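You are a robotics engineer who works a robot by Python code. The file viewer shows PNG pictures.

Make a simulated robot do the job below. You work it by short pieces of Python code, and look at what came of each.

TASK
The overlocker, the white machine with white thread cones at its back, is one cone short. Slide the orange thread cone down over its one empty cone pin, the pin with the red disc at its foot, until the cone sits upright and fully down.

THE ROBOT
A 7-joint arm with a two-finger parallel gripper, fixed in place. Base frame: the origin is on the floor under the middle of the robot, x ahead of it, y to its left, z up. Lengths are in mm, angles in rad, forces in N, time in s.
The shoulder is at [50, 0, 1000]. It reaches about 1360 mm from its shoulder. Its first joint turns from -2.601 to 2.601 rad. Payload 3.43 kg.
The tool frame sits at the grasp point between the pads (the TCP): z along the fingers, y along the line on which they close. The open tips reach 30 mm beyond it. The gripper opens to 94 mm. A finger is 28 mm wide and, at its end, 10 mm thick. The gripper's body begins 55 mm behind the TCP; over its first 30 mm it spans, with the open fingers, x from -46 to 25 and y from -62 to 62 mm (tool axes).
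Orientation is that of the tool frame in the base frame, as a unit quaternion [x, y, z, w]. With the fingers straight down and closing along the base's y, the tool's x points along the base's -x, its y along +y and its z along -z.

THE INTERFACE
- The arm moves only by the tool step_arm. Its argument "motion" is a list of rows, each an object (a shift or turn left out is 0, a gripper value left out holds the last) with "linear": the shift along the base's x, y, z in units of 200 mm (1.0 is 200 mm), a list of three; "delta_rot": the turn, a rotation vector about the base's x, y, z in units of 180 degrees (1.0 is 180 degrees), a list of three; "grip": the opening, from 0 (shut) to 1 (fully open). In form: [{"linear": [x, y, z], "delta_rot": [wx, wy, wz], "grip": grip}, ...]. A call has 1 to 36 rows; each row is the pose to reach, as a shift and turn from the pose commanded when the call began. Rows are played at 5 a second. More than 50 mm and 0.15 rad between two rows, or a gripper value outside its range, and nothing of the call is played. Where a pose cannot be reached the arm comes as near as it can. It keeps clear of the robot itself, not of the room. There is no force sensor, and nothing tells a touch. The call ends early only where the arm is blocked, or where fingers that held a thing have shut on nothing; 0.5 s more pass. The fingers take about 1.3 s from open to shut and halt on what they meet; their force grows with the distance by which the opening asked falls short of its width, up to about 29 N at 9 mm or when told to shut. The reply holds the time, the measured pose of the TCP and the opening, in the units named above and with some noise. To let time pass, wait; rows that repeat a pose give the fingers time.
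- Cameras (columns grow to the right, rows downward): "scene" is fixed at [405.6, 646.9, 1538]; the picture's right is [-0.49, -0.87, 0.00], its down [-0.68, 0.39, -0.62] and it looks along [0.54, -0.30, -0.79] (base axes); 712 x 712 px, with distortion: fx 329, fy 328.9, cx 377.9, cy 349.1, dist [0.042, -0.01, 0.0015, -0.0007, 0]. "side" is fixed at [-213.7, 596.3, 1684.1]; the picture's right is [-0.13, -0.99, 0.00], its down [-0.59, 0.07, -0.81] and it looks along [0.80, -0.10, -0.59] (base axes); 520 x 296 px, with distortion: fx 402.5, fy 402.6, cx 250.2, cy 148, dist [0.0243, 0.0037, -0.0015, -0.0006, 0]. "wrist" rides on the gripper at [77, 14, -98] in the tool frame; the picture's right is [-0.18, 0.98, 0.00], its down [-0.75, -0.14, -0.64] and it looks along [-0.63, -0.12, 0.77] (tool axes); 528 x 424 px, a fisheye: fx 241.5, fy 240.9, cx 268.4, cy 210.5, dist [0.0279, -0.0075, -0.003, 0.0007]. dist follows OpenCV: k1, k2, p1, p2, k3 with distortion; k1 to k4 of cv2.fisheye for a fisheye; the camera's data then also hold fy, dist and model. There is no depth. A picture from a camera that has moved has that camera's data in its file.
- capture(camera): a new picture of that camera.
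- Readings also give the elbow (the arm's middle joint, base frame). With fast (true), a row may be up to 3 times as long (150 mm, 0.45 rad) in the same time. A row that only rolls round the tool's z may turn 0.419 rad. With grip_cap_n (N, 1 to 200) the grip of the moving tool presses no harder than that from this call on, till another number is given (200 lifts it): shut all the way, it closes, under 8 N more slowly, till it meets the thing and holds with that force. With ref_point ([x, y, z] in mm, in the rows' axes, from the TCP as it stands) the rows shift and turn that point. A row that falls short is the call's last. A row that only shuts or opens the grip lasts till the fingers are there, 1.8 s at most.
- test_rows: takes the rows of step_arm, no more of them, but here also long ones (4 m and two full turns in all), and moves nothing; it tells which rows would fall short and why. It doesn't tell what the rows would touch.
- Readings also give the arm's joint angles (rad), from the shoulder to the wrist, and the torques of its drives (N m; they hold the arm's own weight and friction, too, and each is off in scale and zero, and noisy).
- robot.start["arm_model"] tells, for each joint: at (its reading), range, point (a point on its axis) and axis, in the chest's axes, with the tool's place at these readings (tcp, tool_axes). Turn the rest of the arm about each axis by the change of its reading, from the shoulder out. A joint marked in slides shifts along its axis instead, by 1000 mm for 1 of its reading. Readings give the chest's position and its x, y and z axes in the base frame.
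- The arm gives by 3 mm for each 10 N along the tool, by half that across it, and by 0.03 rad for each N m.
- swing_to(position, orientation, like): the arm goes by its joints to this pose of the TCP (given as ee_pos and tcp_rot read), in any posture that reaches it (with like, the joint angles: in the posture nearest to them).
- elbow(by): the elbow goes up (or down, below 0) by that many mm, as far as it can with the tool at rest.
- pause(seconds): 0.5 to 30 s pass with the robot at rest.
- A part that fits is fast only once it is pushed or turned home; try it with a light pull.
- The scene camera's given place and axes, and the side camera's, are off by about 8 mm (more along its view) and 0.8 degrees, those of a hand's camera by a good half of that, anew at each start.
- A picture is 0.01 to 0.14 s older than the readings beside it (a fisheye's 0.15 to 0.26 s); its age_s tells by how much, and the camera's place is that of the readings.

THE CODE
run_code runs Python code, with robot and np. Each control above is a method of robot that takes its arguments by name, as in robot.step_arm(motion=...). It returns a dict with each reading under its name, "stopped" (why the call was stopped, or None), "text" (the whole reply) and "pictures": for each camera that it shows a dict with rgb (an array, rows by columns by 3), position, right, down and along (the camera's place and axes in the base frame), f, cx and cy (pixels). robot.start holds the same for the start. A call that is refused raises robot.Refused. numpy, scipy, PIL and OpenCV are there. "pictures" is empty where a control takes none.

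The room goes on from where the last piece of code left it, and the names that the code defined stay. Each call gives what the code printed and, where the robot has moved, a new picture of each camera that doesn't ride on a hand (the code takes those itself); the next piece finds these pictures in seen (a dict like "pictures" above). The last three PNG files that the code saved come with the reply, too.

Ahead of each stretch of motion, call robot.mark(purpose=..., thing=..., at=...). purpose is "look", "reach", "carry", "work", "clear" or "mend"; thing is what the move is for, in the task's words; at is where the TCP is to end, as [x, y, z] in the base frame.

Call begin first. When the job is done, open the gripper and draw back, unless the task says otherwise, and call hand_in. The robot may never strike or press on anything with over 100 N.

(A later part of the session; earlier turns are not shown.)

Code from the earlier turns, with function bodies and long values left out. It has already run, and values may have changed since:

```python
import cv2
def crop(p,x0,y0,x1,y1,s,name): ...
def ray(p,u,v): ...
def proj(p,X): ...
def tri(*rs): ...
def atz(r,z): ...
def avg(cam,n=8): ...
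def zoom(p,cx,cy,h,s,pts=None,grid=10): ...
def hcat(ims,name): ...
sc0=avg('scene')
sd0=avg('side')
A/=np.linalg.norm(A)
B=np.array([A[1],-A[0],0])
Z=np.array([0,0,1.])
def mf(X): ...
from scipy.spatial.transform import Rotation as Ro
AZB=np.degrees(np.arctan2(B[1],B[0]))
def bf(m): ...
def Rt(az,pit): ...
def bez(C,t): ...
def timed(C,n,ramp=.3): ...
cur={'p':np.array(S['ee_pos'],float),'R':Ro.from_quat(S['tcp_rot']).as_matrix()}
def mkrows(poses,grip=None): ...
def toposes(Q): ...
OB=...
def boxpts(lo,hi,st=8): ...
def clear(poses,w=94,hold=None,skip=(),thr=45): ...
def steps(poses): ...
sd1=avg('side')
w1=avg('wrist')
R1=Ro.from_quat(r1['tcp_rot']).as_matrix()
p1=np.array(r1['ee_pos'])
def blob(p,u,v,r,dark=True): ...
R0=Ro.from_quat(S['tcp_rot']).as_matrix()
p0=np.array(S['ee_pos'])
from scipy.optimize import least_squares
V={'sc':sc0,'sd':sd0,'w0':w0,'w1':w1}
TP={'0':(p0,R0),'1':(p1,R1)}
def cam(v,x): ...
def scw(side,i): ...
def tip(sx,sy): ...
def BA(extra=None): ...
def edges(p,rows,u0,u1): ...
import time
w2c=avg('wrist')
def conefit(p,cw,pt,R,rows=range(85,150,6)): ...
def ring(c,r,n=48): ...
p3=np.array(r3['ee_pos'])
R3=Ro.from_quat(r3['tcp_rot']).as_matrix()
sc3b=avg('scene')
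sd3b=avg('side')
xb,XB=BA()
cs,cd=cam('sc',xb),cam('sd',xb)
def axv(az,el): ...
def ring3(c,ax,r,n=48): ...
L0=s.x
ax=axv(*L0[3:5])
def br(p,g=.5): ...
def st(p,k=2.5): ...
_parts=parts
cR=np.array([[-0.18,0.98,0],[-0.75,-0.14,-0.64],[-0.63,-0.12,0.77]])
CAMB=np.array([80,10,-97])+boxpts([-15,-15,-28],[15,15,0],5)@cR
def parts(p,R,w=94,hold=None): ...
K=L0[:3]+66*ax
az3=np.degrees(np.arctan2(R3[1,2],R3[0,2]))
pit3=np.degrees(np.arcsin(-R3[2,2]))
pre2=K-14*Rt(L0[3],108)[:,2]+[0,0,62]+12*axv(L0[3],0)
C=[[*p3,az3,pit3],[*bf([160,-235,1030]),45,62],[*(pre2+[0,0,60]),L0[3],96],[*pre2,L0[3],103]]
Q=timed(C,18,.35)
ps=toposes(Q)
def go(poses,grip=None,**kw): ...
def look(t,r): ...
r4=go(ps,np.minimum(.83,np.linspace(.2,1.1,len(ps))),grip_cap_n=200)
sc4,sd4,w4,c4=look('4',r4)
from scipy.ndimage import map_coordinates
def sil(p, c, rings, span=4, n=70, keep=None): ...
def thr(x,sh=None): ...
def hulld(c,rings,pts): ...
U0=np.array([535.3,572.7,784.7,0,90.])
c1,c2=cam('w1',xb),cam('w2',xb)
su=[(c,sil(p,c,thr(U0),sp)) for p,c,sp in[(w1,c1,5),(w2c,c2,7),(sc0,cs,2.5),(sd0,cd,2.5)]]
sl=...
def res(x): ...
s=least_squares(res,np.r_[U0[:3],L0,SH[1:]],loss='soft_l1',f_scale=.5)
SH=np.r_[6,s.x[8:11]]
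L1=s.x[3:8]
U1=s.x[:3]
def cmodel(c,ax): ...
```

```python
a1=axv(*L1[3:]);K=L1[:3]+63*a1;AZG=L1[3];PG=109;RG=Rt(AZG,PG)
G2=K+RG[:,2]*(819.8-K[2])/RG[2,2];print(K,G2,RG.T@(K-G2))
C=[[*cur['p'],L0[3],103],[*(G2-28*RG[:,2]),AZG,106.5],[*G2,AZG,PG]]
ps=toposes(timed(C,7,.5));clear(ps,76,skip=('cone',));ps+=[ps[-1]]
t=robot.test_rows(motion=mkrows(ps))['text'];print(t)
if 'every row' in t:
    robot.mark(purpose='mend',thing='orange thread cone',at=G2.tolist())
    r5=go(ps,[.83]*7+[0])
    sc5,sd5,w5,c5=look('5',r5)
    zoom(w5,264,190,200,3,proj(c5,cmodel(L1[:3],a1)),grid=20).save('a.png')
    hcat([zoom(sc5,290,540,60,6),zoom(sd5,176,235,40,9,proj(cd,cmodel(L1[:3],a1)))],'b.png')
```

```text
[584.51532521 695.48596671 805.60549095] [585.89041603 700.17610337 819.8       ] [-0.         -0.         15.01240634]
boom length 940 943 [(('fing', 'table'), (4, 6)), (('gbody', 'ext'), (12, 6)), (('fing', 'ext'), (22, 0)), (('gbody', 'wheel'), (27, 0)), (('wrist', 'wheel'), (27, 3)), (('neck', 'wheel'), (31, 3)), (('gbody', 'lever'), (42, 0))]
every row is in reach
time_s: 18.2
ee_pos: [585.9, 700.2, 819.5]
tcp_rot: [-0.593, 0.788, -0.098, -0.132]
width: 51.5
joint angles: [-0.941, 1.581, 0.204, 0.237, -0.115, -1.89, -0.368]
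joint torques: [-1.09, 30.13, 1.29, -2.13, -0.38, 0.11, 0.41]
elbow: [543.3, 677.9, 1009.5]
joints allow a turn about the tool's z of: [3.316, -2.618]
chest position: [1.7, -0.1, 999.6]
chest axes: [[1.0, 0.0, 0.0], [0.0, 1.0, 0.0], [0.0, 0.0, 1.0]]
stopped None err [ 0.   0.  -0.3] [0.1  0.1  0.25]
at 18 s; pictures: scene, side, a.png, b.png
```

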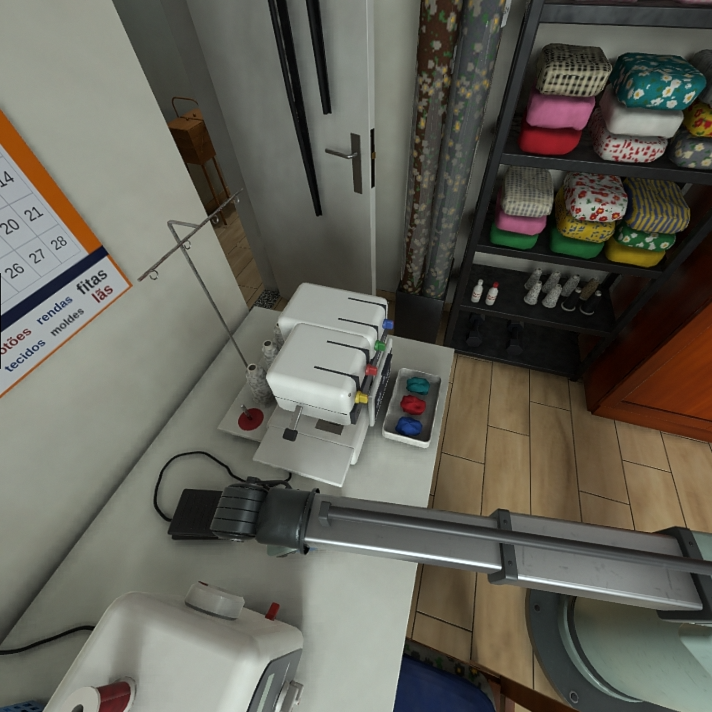

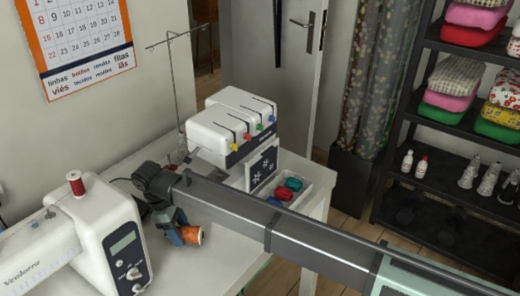

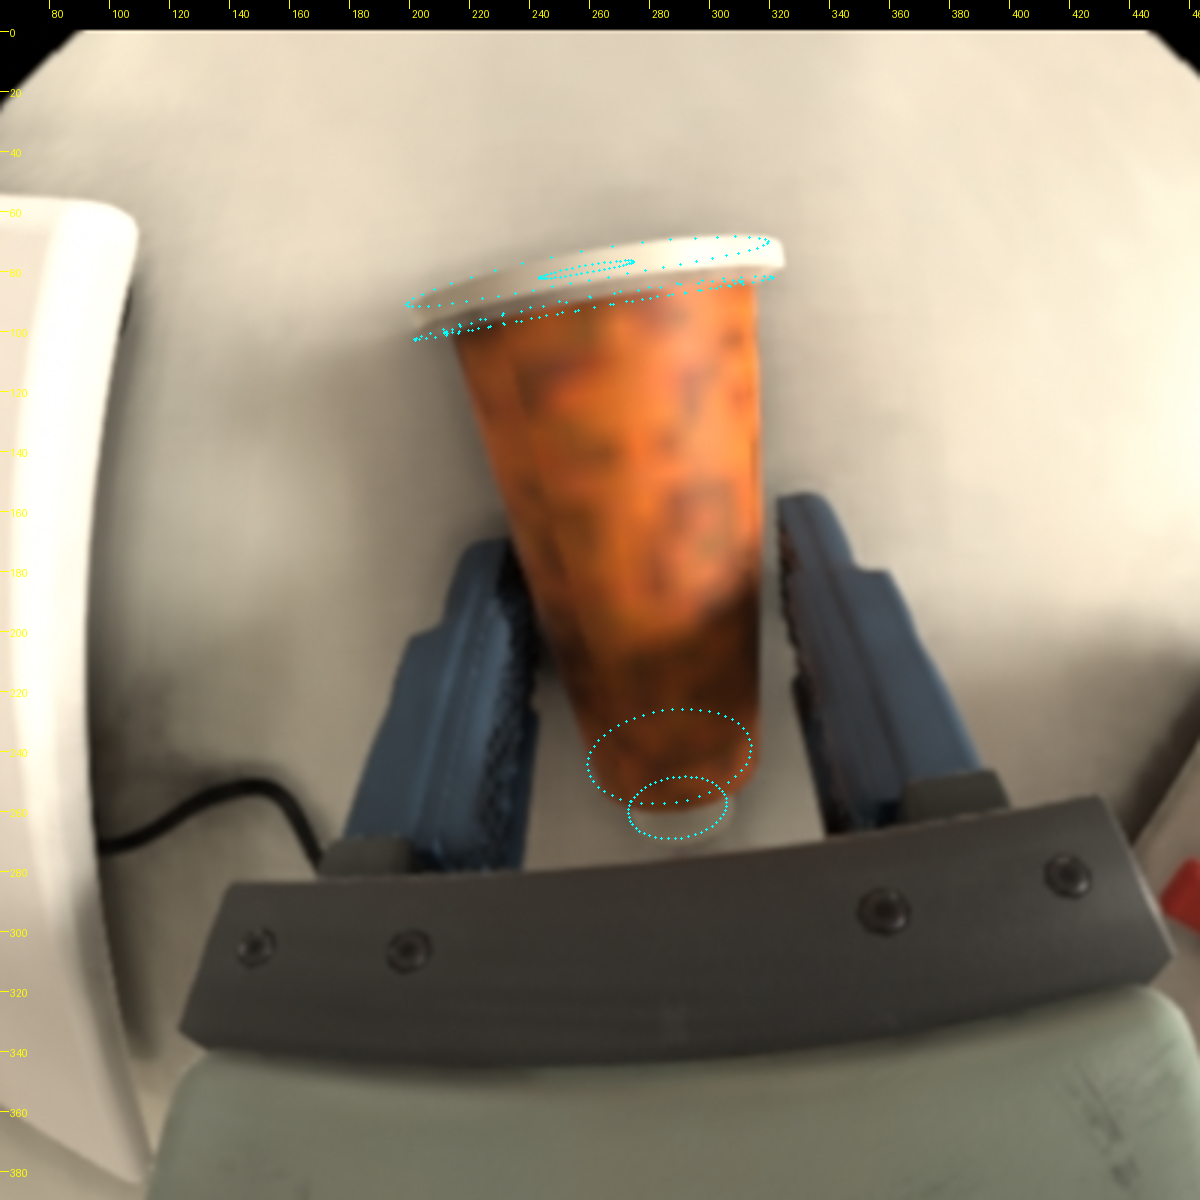

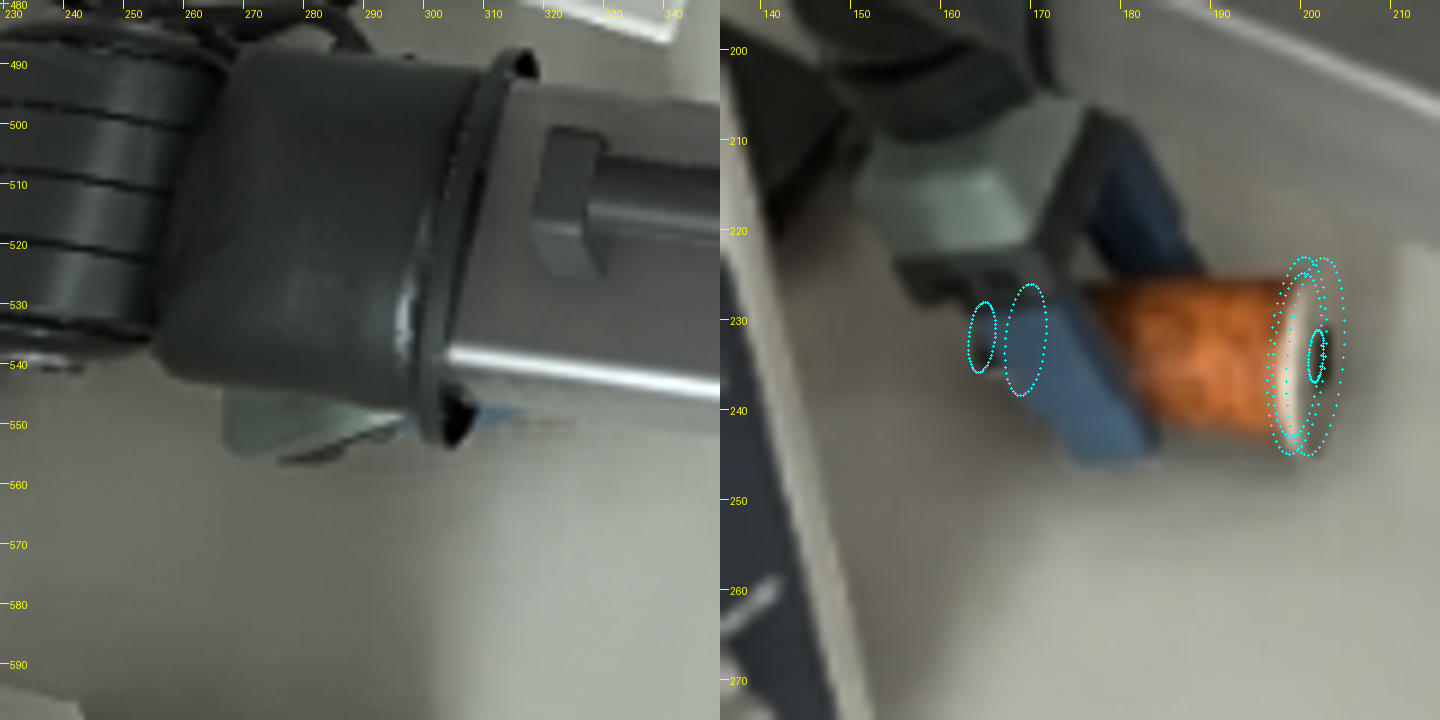

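```python
def inhand(t,x0,extra=(),span=7):
    # cone pose in the base frame from the wrist outline (and other views); returns it in tool axes too
    p,R=TP[t];c=cam('w'+t,xb)
    def pose(x):
        a=np.array([-1,x[3],x[4]]);a/=np.linalg.norm(a);return p+R@x[:3],R@a,a
    def rg(x):
        b,a,_=pose(x);return [ring3(b+SH[0]*a,a,SH[1]),ring3(b+SH[2]*a,a,SH[3])]
    x=np.array(x0,float)
    for sp in(span,5):
        d=[(c,sil(V['w'+t],c,rg(x),sp,100))]+[(cc,sil(pp,cc,rg(x),2.5,keep=kp)) for pp,cc,kp in extra]
        s=least_squares(lambda x:np.concatenate([hulld(cc,rg(x),q) for cc,q in d]),x,loss='soft_l1',f_scale=.5,x_scale=[1,1,1,.01,.01]);x=s.x
    b,a,at=pose(x);print(t,'tool',x[:3].round(1),'tilt',np.degrees(np.arctan(x[3:])).round(1),'base',b.round(1),a.round(3),'res',np.abs(s.fun).mean().round(2),len(s.fun))
    return x,b,a,at
p5,R5=TP['5'];at=R5.T@a1;x5=inhand('5',np.r_[R5.T@(L1[:3]-p5),at[1:]/-at[0]])[0]
U=G2+[0,0,25]
robot.mark(purpose='mend',thing='orange thread cone',at=U.tolist())
r6=go(toposes(timed([[*G2,AZG,PG],[*U,AZG,106]],5,.5)))
sc6,sd6,w6,c6=look('6',r6)
x6,b6,a6,at6=inhand('6',x5)
hcat([zoom(w5,270,170,120,3),zoom(w6,270,170,120,3,proj(c6,cmodel(b6,a6)))],'a.png')
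hcat([zoom(sd6,176,235,40,9,proj(cd,cmodel(b6,a6)))],'b.png')
```

```text
5 tool [62.3  2.2 25.1] tilt [ -0.4 -12.2] base [565.1 636.3 816. ] [ 0.282  0.952 -0.117] res 0.48 79
time_s: 19.6
ee_pos: [585.7, 699.9, 844.9]
tcp_rot: [-0.596, 0.791, -0.086, -0.111]
width: 51.5
joint angles: [-0.939, 1.611, 0.199, 0.234, -0.103, -1.873, -0.368]
joint torques: [-1.4, 30.65, 2.74, -1.43, -0.41, 0.07, 0.47]
elbow: [541.7, 674.7, 1031.2]
joints allow a turn about the tool's z of: [3.316, -2.618]
chest position: [1.7, -0.1, 999.6]
chest axes: [[1.0, 0.0, 0.0], [0.0, 1.0, 0.0], [0.0, 0.0, 1.0]]
stopped None err [-0.2 -0.3  0.1] [-0.19 -0.17  0.36]
6 tool [60.7  2.4 26.9] tilt [ -0.6 -12.6] base [565.3 637.3 835.9] [ 0.284  0.957 -0.062] res 0.46 77
at 20 s; pictures: scene, side, a.png, b.png
```

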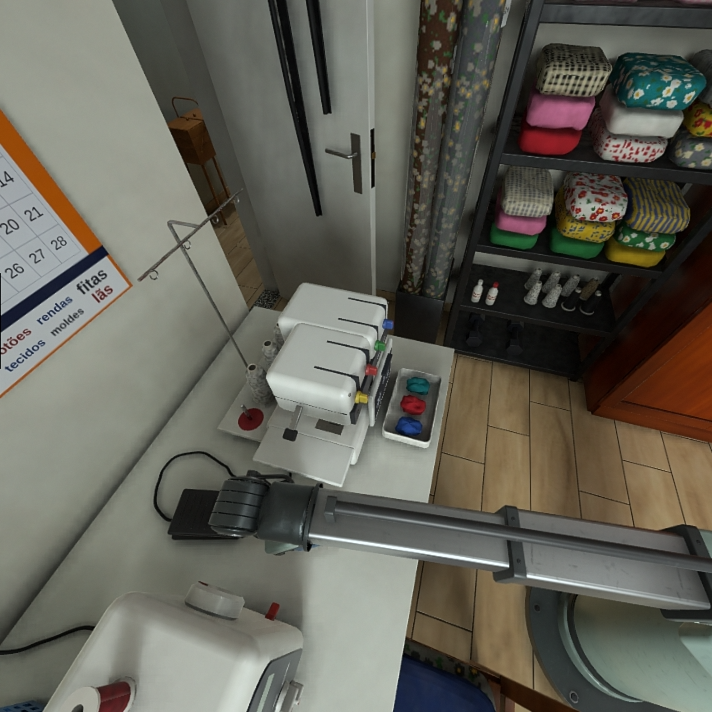

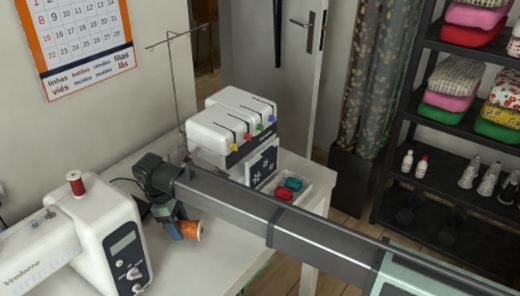

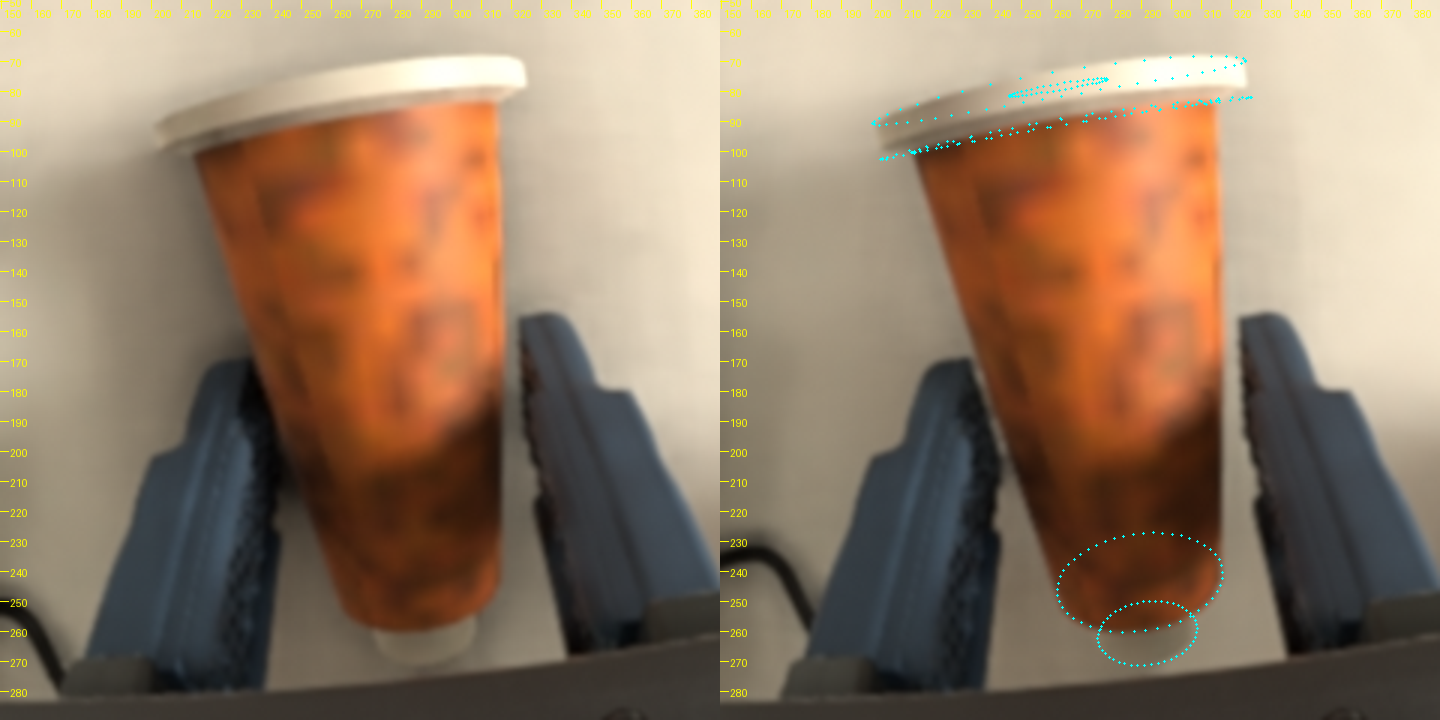

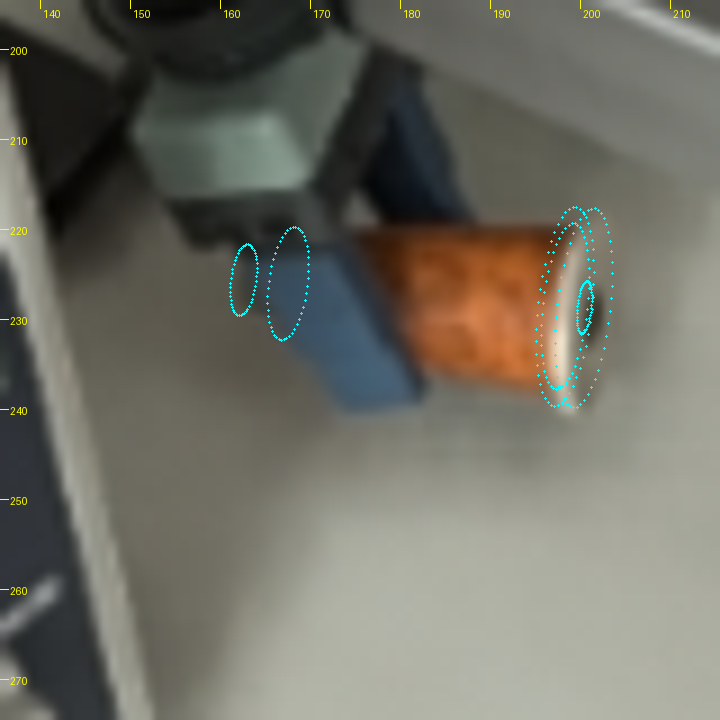

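```python
OB.pop('cone',None)
hold=(x6[:3],at6);PIN=XB['pin_top'].copy();PP=13
for yaw in(80,85,90,95,100):
    R=Rt(AZB-yaw,PP);pf=np.r_[PIN[:2],823]-R@hold[0];print(yaw,mf(pf).round());clear([(pf+[0,0,dz],R) for dz in(0,40,80)],76,thr=35)
LO=np.array([v[0] for k,v in OB.items() if k not in('pin','white','table')],float);HI=np.array([v[1] for k,v in OB.items() if k not in('pin','white','table')],float)
def cl(p,R):
    pa,L=parts(p,R,52,hold);m=mf(np.concatenate([v[::3] if k!='boom' else v[-700::3] for k,v in pa.items()]))
    return np.sqrt((np.maximum(0,np.maximum(LO[:,None]-m,m-HI[:,None]))**2).sum(2).min())
AZ2=AZB-95;RH=Rt(AZ2,PP);H=np.r_[PIN[:2],886.6+18]-RH@hold[0]
def mk(x):
    x=x.reshape(-1,5)
    return [[*U,AZG,106]]+[[*bf(q[:3]),q[3],q[4]] for q in x]+[[*(H+[0,0,25]+A*45),AZ2+5,PP],[*H,AZ2,PP]]
def cost(x):
    Q=bez(mk(x),np.linspace(0,1,19));ps=toposes(Q);c=np.array([cl(*q) for q in ps[1:-1]])
    W=np.array([p-200*R[:,2] for p,R in ps])
    return (np.maximum(0,38-c)**2).sum()*.1+.15*np.linalg.norm(np.diff(Q[:,:3],axis=0),axis=1).sum()+.1*np.linalg.norm(np.diff(W,axis=0),axis=1).sum()+30*sum(Ro.from_matrix(a[1]@b[1].T).magnitude() for a,b in zip(ps,ps[1:])),c
x=np.array([[172,-200,900,70,98],[180,-80,930,55,65],[140,20,980,0,25]],float).ravel();f,c=cost(x);print(f,c.round())
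rng=np.random.default_rng(1);t0=time.time()
while time.time()-t0<40:
    y=x+rng.normal(size=15)*np.tile([12,18,18,8,7],3)*(rng.random(15)<.4);g,cc=cost(y)
    if g<f:x,f,c=y,g,cc
print(f,c.round(),x.reshape(-1,5).round());xp=x
Q=timed(mk(xp),32,.3);ps=toposes(Q);steps(ps);clear(ps,52,hold);print(np.c_[mf(Q[:,:3]),Q[:,3:]].round()[::2])
print(robot.test_rows(motion=mkrows(ps))['text'])
```

```text
80 [ 12.  -3. 888.]
boom length 1064 1066 [(('gbody', 'ext'), (0, 0)), (('cam', 'pedal1'), (1, 0)), (('cam', 'pedal2'), (3, 0)), (('cam', 'pedal3'), (5, 0)), (('cam', 'pedal4'), (10, 0)), (('fing', 'ext'), (11, 0)), (('fing', 'base'), (12, 0)), (('fing', 'white'), (18, 0)), (('cam', 'pedal0'), (20, 0)), (('cam', 'table'), (21, 0)), (('cam', 'pedal5'), (27, 0)), (('neck', 'ext'), (27, 0)), (('fing', 'pin'), (29, 0)), (('gbody', 'base'), (29, 0)), (('boom', 'ext'), (30, 0))]
85 [ 12.  -2. 888.]
boom length 1082 1084 [(('cam', 'pedal2'), (1, 0)), (('gbody', 'ext'), (4, 0)), (('cam', 'pedal3'), (4, 0)), (('cam', 'pedal4'), (8, 0)), (('cam', 'pedal1'), (14, 0)), (('fing', 'base'), (15, 0)), (('fing', 'ext'), (16, 0)), (('cam', 'pedal5'), (16, 0)), (('cam', 'table'), (21, 0)), (('fing', 'white'), (22, 0)), (('fing', 'pin'), (30, 0)), (('boom', 'ext'), (30, 0)), (('cam', 'pedal0'), (32, 0))]
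90 [ 12.  -1. 888.]
boom length 1100 1102 [(('cam', 'pedal3'), (3, 0)), (('cam', 'pedal2'), (8, 0)), (('cam', 'pedal4'), (8, 0)), (('gbody', 'ext'), (13, 0)), (('cam', 'pedal5'), (14, 0)), (('fing', 'base'), (18, 0)), (('cam', 'table'), (21, 0)), (('fing', 'ext'), (22, 0)), (('fing', 'white'), (23, 0)), (('cam', 'pedal1'), (27, 0)), (('fing', 'pin'), (30, 0)), (('boom', 'ext'), (30, 0))]
95 [ 13.  -0. 888.]
boom length 1118 1120 [(('cam', 'pedal3'), (4, 0)), (('cam', 'pedal4'), (8, 0)), (('cam', 'pedal5'), (14, 0)), (('fing', 'base'), (17, 0)), (('gbody', 'ext'), (19, 0)), (('fing', 'white'), (20, 0)), (('cam', 'table'), (21, 0)), (('cam', 'pedal2'), (21, 0)), (('fing', 'ext'), (23, 0)), (('boom', 'ext'), (28, 0)), (('fing', 'pin'), (29, 0))]
100 [ 13.   1. 888.]
boom length 1136 1138 [(('cam', 'pedal4'), (9, 0)), (('cam', 'pedal5'), (14, 0)), (('fing', 'base'), (16, 0)), (('fing', 'white'), (17, 0)), (('cam', 'pedal3'), (17, 0)), (('cam', 'table'), (21, 0)), (('fing', 'ext'), (24, 0)), (('gbody', 'ext'), (26, 0)), (('boom', 'ext'), (27, 0)), (('fing', 'pin'), (29, 0)), (('cam', 'pedal2'), (34, 0))]
1080.8780336557213 [21. 21. 24. 24. 21. 21. 23. 27. 26. 20.  2.  0.  0.  0.  8. 23. 38.]
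173.06885272162503 [34. 38. 38. 37. 38. 40. 43. 45. 39. 37. 45. 53. 49. 40. 36. 36. 41.] [[199. -58. 934.  27.  82.]
 [205. -84. 974.  14.  71.]
 [ 23.  46. 989.  -6.  79.]]
max step 17.3 0.12465586264175788
boom length 935 1118 [(('held', 'white'), (12, 31)), (('held', 'pin'), (19, 31)), (('held', 'table'), (23, 0)), (('gbody', 'ext'), (24, 0)), (('held', 'ext'), (26, 0)), (('fing', 'table'), (30, 0)), (('fing', 'ext'), (30, 1)), (('fing', 'white'), (30, 31)), (('wrist', 'wheel'), (33, 0)), (('gbody', 'wheel'), (34, 4)), (('boom', 'wheel'), (36, 26)), (('neck', 'wheel'), (37, 0)), (('gbody', 'lever'), (37, 5)), (('cam', 'wheel'), (40, 14)), (('wrist', 'm2'), (43, 26)), (('held', 'pedal0'), (45, 7))]
[[ 168. -215.  846.   73.  106.]
 [ 170. -205.  852.   70.  104.]
 [ 174. -186.  863.   64.  101.]
 [ 178. -160.  879.   56.   97.]
 [ 181. -133.  899.   46.   91.]
 [ 179. -105.  919.   36.   86.]
 [ 169.  -79.  939.   25.   80.]
 [ 151.  -56.  955.   15.   75.]
 [ 128.  -35.  967.    5.   68.]
 [ 103.  -19.  976.   -5.   61.]
 [  80.   -6.  981.  -15.   52.]
 [  61.    2.  984.  -25.   42.]
 [  46.    5.  984.  -34.   31.]
 [  35.    4.  981.  -42.   22.]
 [  24.    1.  976.  -48.   15.]
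 [  14.   -0.  971.  -50.   13.]]
every row is in reach
at 20 s; pictures: scene, side
```

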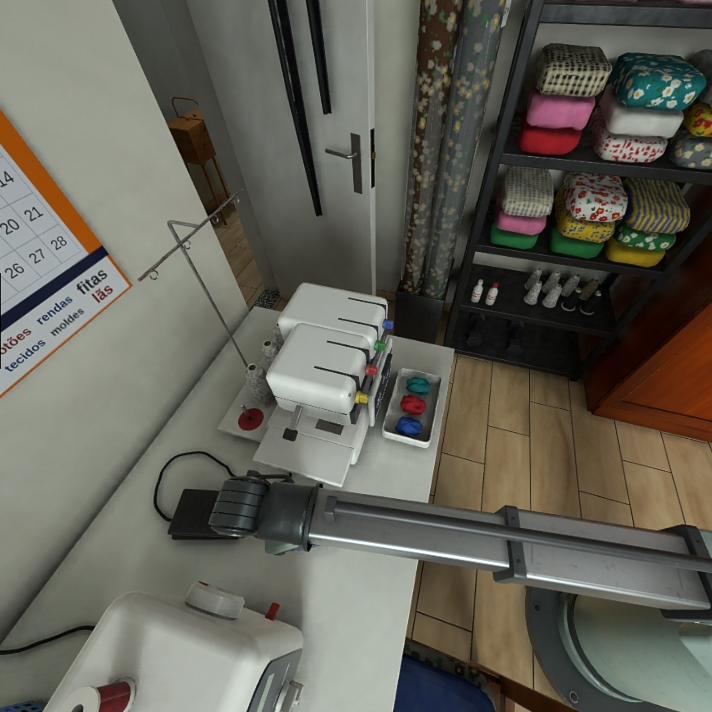

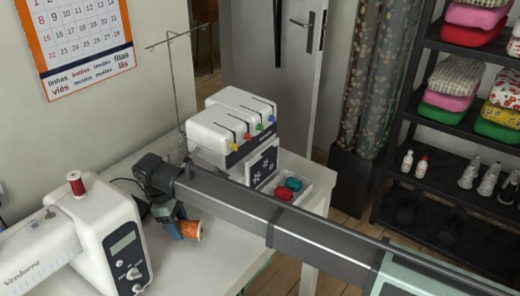

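```python
AZ2=AZB-99;RH=Rt(AZ2,PP);H=np.r_[PIN[:2],886.6+16]-RH@hold[0]
xp2=xp.copy();xp2[12]+=8;xp2[14]-=8;xp2[10]+=10
Q=timed(mk(xp2),34,.3);ps=toposes(Q);steps(ps);clear(ps,52,hold,thr=36)
t=robot.test_rows(motion=mkrows(ps+[(H-[0,0,82],RH),(H-[0,0,60]-70*RH[:,2],RH)]))['text'];print(t)
if 'every row' in t:
    robot.mark(purpose='carry',thing='orange thread cone',at=H.tolist())
    r7=go(ps)
    sc7,sd7,w7,c7=look('7',r7)
    crop(w7,0,0,528,424,2,'a.png')
    hcat([zoom(sc7,235,405,45,9),zoom(sd7,160,150,40,9)],'b.png')
```

```text
max step 16.4 0.11857856166455068
boom length 935 1132 [(('held', 'white'), (12, 33)), (('held', 'pin'), (17, 33)), (('held', 'table'), (23, 0)), (('gbody', 'ext'), (24, 0)), (('held', 'ext'), (26, 1)), (('fing', 'white'), (26, 33)), (('fing', 'table'), (30, 0)), (('fing', 'ext'), (30, 1)), (('wrist', 'wheel'), (33, 0)), (('gbody', 'wheel'), (33, 4)), (('boom', 'wheel'), (33, 26)), (('cam', 'wheel'), (36, 16))]
every row is in reach
time_s: 26.7
ee_pos: [849.8, 740.9, 967.1]
tcp_rot: [0.361, 0.696, -0.285, 0.552]
width: 51.5
joint angles: [-0.918, 1.583, 0.3, 0.332, -1.335, -1.868, 1.63]
joint torques: [-1.36, 38.38, 1.34, -1.7, -1.42, 0.31, 0.48]
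elbow: [678.7, 818.8, 1012.5]
joints allow a turn about the tool's z of: [1.222, -4.538]
chest position: [1.7, -0.1, 999.6]
chest axes: [[1.0, 0.0, 0.0], [0.0, 1.0, 0.0], [0.0, 0.0, 1.0]]
stopped None err [ 0.1 -0.7 -0.7] [ 0.24  0.04 -0.24]
at 27 s; pictures: scene, side, a.png, b.png
```

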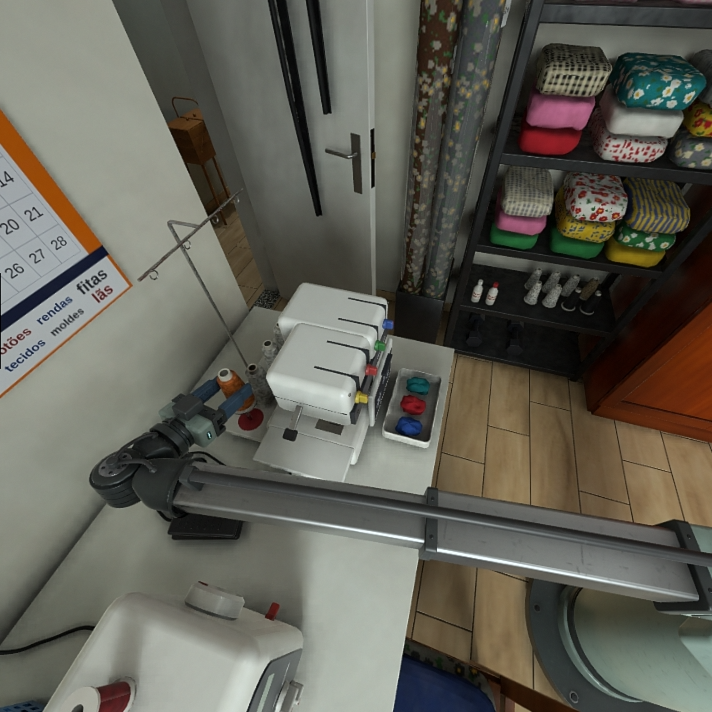

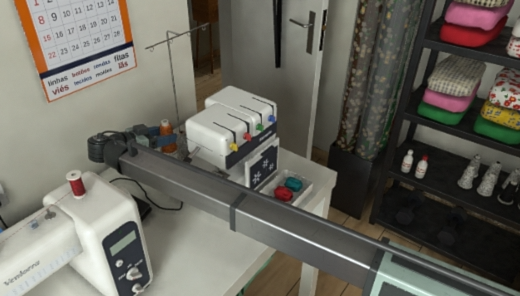

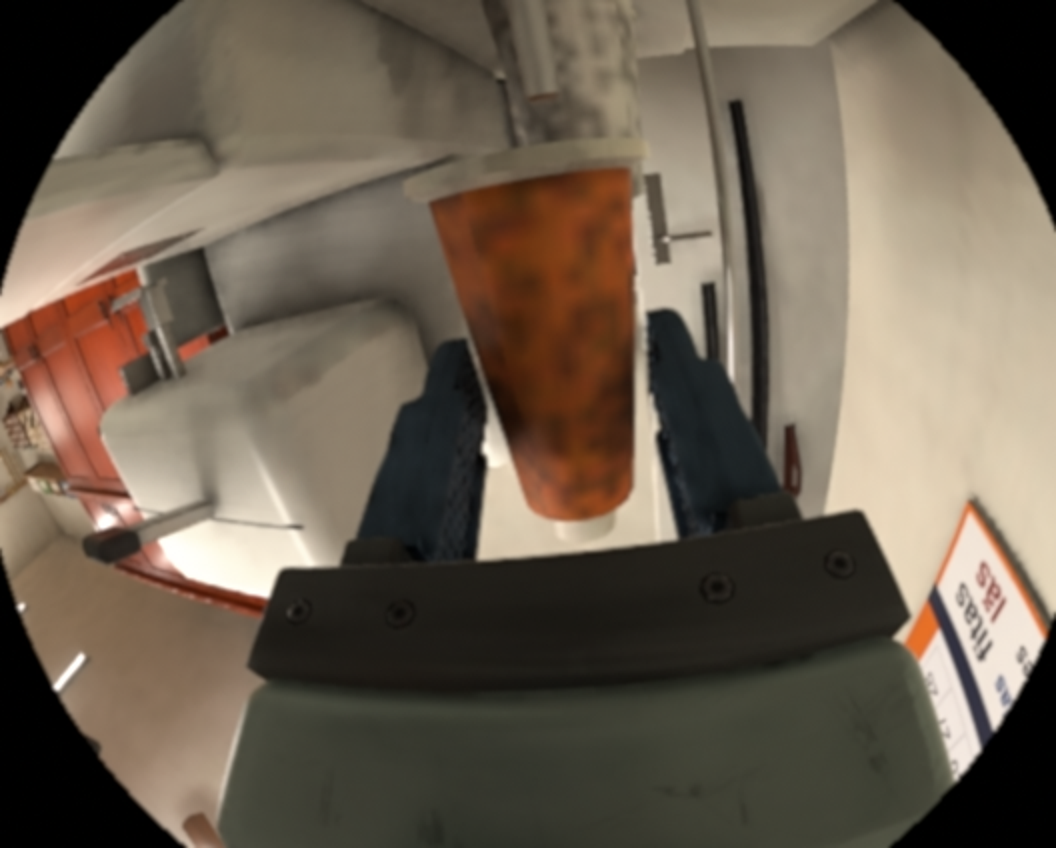

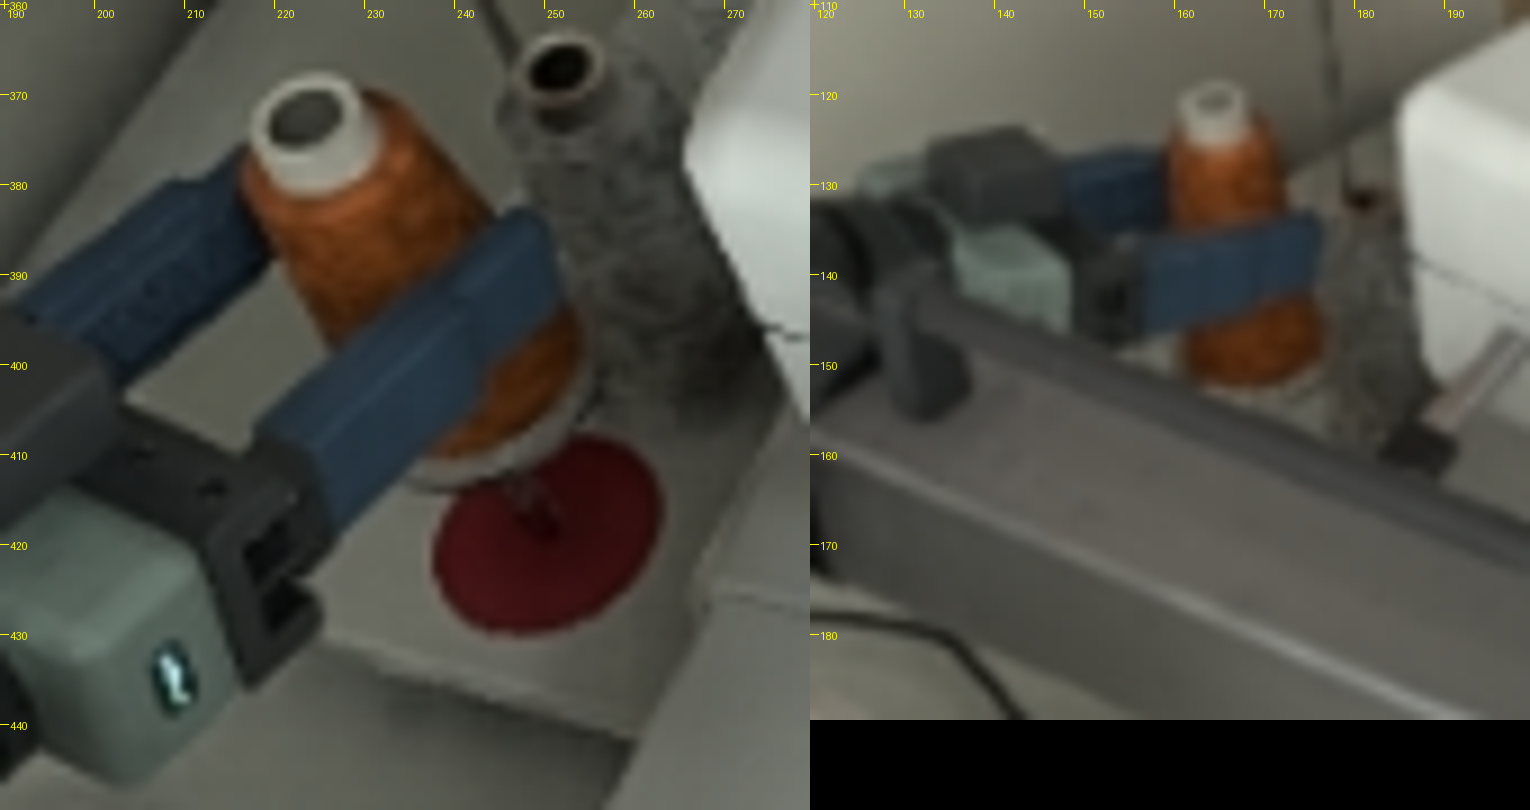

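```python
x7,b7,a7,at7=inhand('7',x6)
def pinm(X): return np.concatenate([ring3(np.r_[X[:2],z],Z,4,12) for z in np.arange(X[2],822,-12)])
hcat([zoom(br(w7,.7),265,60,65,7,proj(c7,np.r_[cmodel(b7,a7),pinm(PIN)])),zoom(br(w7,.7),268,35,35,12)],'a.png')
hcat([zoom(br(sc7,.7),235,395,32,12,proj(cs,np.r_[cmodel(b7,a7),pinm(PIN)])),zoom(br(sd7,.7),166,140,26,15,proj(cd,cmodel(b7,a7)))],'b.png')
hcat([zoom(w7,475,275,35,10,proj(c7,np.array(list(XB.values())))),zoom(w4,80,300,30,12,proj(c4,pinm(PIN))),zoom(w7,60,270,30,10,proj(c7,np.array(list(XB.values()))))],'c.png')
print(PIN,blob(sc7,223.5,373,4.2),blob(sd7,164.4,120.8,2.2))
```

```text
7 tool [60.7  0.9 27. ] tilt [ -0.4 -12.9] base [857.8 731.4 901.9] [-0.004 -0.01   1.   ] res 0.47 74
[859.00820539 732.7957285  886.58845569] (np.float64(223.3), np.float64(372.85)) (np.float64(164.7), np.float64(120.63))
at 27 s; pictures: a.png, b.png
```

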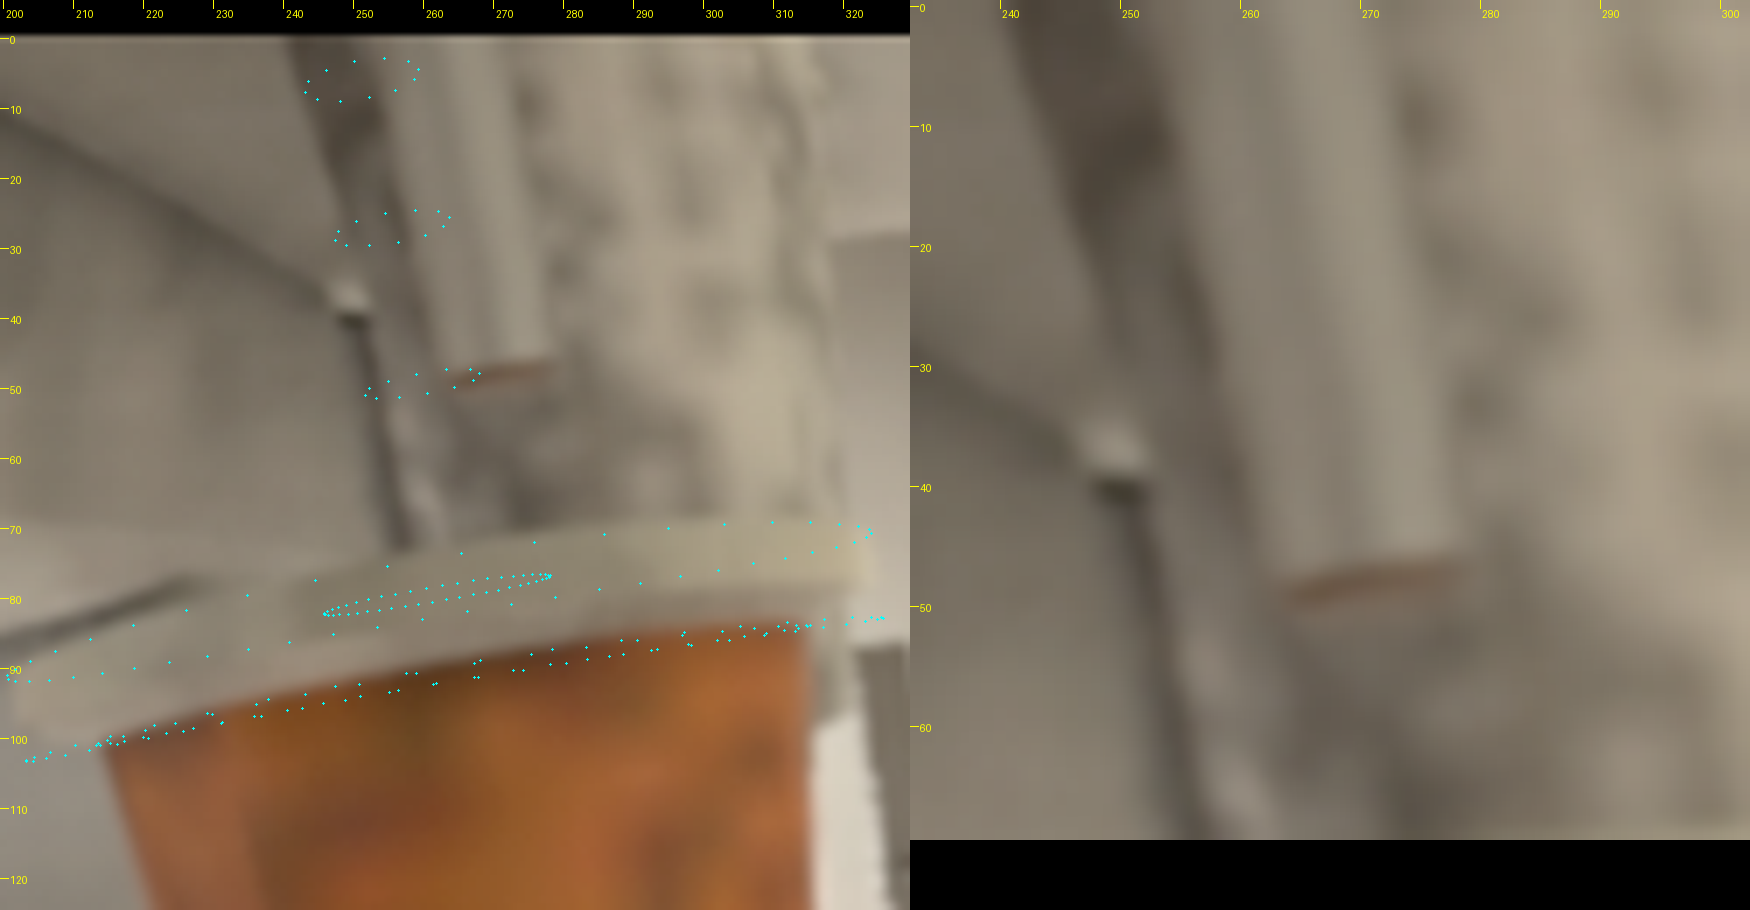

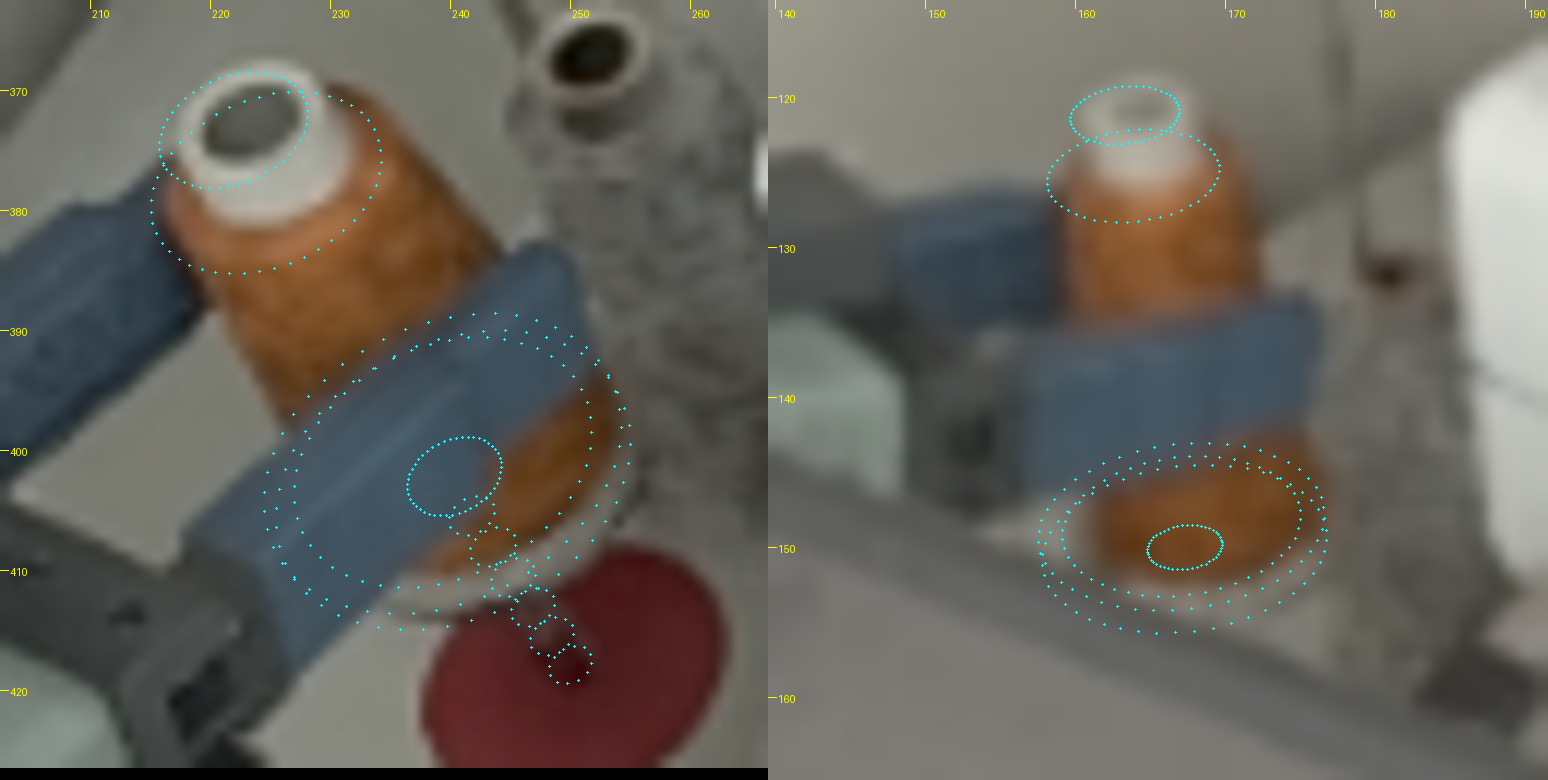

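```python
def lat(c,uv,ref):
    o,d=ray(c,*uv);h=d[:2]/np.linalg.norm(d[:2]);n=np.array([-h[1],h[0]]);return n,float(n@(o-ref)[:2])
eq=[]
for nm,c,pins,p,top,kp in[('scene',cs,[(241.8,405.8),(250.3,418.5)],sc7,(223.3,372.85),None),('side',cd,[(167.6,153.8),(169.6,168.7)],sd7,(164.5,120.7),None)]:
    lp=[lat(c,q,PIN) for q in pins];n,lt=lat(c,top,PIN)
    print(nm,n.round(2),'pin',[round(q[1],1) for q in lp],'top',round(lt,1))
    rg=lambda x:[ring3(b7+np.r_[n*x[0],x[2]]+SH[0]*Z,Z,SH[1]),ring3(b7+np.r_[n*x[1],x[2]]+SH[2]*Z,Z,SH[3])]
    q=sil(br(p,.8),c,rg([-3,-3,0]),2.5,120)
    s=least_squares(lambda x:hulld(c,rg(x),q),[-3,-3,0],loss='soft_l1',f_scale=.3);l0=n@(b7-PIN)[:2];print('  outline base/top',(s.x[:2]+l0).round(1),'dz',s.x[2].round(1),len(q))
    eq.append((n,np.mean([q[1] for q in lp])-(s.x[0]+l0),np.mean([q[1] for q in lp])-lt))
# red disc centre
im=sc0['rgb'].astype(float);m=((im[...,0]-im[...,1])>20)[400:435,232:268].astype(np.uint8);cn=max(cv2.findContours(m,cv2.RETR_EXTERNAL,cv2.CHAIN_APPROX_NONE)[0],key=len);e=cv2.fitEllipse(cv2.convexHull(cn));print('disc',np.add(e[0],(232,400)),lat(cs,np.add(e[0],(232,400)),PIN)[1])
lp=[lat(c7,q,PIN) for q in[(270.6,48),(267.3,28),(263,6)]];n=lp[0][0];print('wrist',n.round(2),[round(q[1],1) for q in lp],'cone base',n@(b7-PIN)[:2],np.mean([lat(c7,q,PIN)[1] for q in[(201.5,96),(324.5,74)]]),'top',n@(b7+111*a7-PIN)[:2])
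eq.append((n,lp[0][1]-n@(b7-PIN)[:2],lp[0][1]-n@(b7+111*a7-PIN)[:2]))
N=np.array([e[0] for e in eq]);w=np.array([1,.7,2])
for j in(1,2):
    y=np.array([e[j] for e in eq]);d=np.linalg.lstsq(N*w[:,None],y*w,rcond=None)[0];print(d.round(1),(d@A[:2]).round(1),(d@B[:2]).round(1),(N@d-y).round(1))
    if j==1:D=d
```

```text
scene [-0.18  0.98] pin [0.5, 0.3] top -4.5
  outline base/top [-5.6 -4.5] dz -0.5 48
side [-0.12  0.99] pin [-0.4, 0.4] top -6.1
  outline base/top [-5.9 -4.9] dz 1.7 68
disc [250.28237724 419.0834446 ] 1.0214234944205398
wrist [0.82 0.57] [5.2, 5.5, 5.6] cone base -1.767550338955275 -1.7056078148894898 top -2.7536130583838054
[3.9 6.7] 2.1 7.4 [-0.1  0.3 -0. ]
[5.4 6.2] 0.6 8.2 [ 0.3 -0.6  0. ]
at 27 s; pictures: none, as the robot has not moved
```

```python
p7,R7=TP['7'];H2=np.r_[p7[:2]+D,H[2]-11];print(H2-H)
ps=[(H+(H2-H)*np.array([s,s,z]),RH) for s,z in[(.35,.15),(.8,.5),(1,.85),(1,1)]]
robot.mark(purpose='carry',thing='orange thread cone',at=[H2[0],H2[1],888.])
r8=go(ps)
sc8,sd8,w8,c8=look('8',r8)
x8,b8,a8,at8=inhand('8',x7)
axl=np.array([b8-t*a8 for t in range(0,40,4)])
hcat([zoom(br(w8,.7),265,60,65,7,proj(c8,np.r_[cmodel(b8,a8),axl])),zoom(br(sc8,.7),235,395,32,12)],'a.png')
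for c,p,r_,q0 in[(cs,sc8,4.2,(223.3,372.85)),(cd,sd8,2.2,(164.5,120.7))]:
    q=np.array(q0)+proj(c,b8+111*a8)[0]-proj(c,b7+111*a7)[0];q=blob(p,*q,r_);print(q,lat(c,q,PIN))
```

```text
[  3.94450614   5.95234851 -11.        ]
time_s: 27.8
ee_pos: [854.3, 746.2, 957.5]
tcp_rot: [0.36, 0.696, -0.285, 0.552]
width: 51.5
joint angles: [-0.92, 1.573, 0.304, 0.335, -1.332, -1.866, 1.641]
joint torques: [-1.13, 37.35, 0.8, -2.57, -1.4, 0.44, 0.49]
elbow: [680.6, 828.2, 1002.6]
joints allow a turn about the tool's z of: [1.222, -4.538]
chest position: [1.7, -0.1, 999.6]
chest axes: [[1.0, 0.0, 0.0], [0.0, 1.0, 0.0], [0.0, 0.0, 1.0]]
stopped None err [ 0.6 -1.4  0.7] [ 0.17  0.07 -0.16]
8 tool [62.   1.3 26.1] tilt [ -0.6 -12.7] base [861.9 737.8 891.2] [-0.005 -0.013  1.   ] res 0.45 73
(np.float64(221.49), np.float64(376.3)) (array([-0.190039  ,  0.98177654]), 1.4031200365942191)
(np.float64(162.22), np.float64(123.41)) (array([-0.1245563 ,  0.99221254]), 1.9384337872252635)
at 28 s; pictures: scene, side, a.png
```

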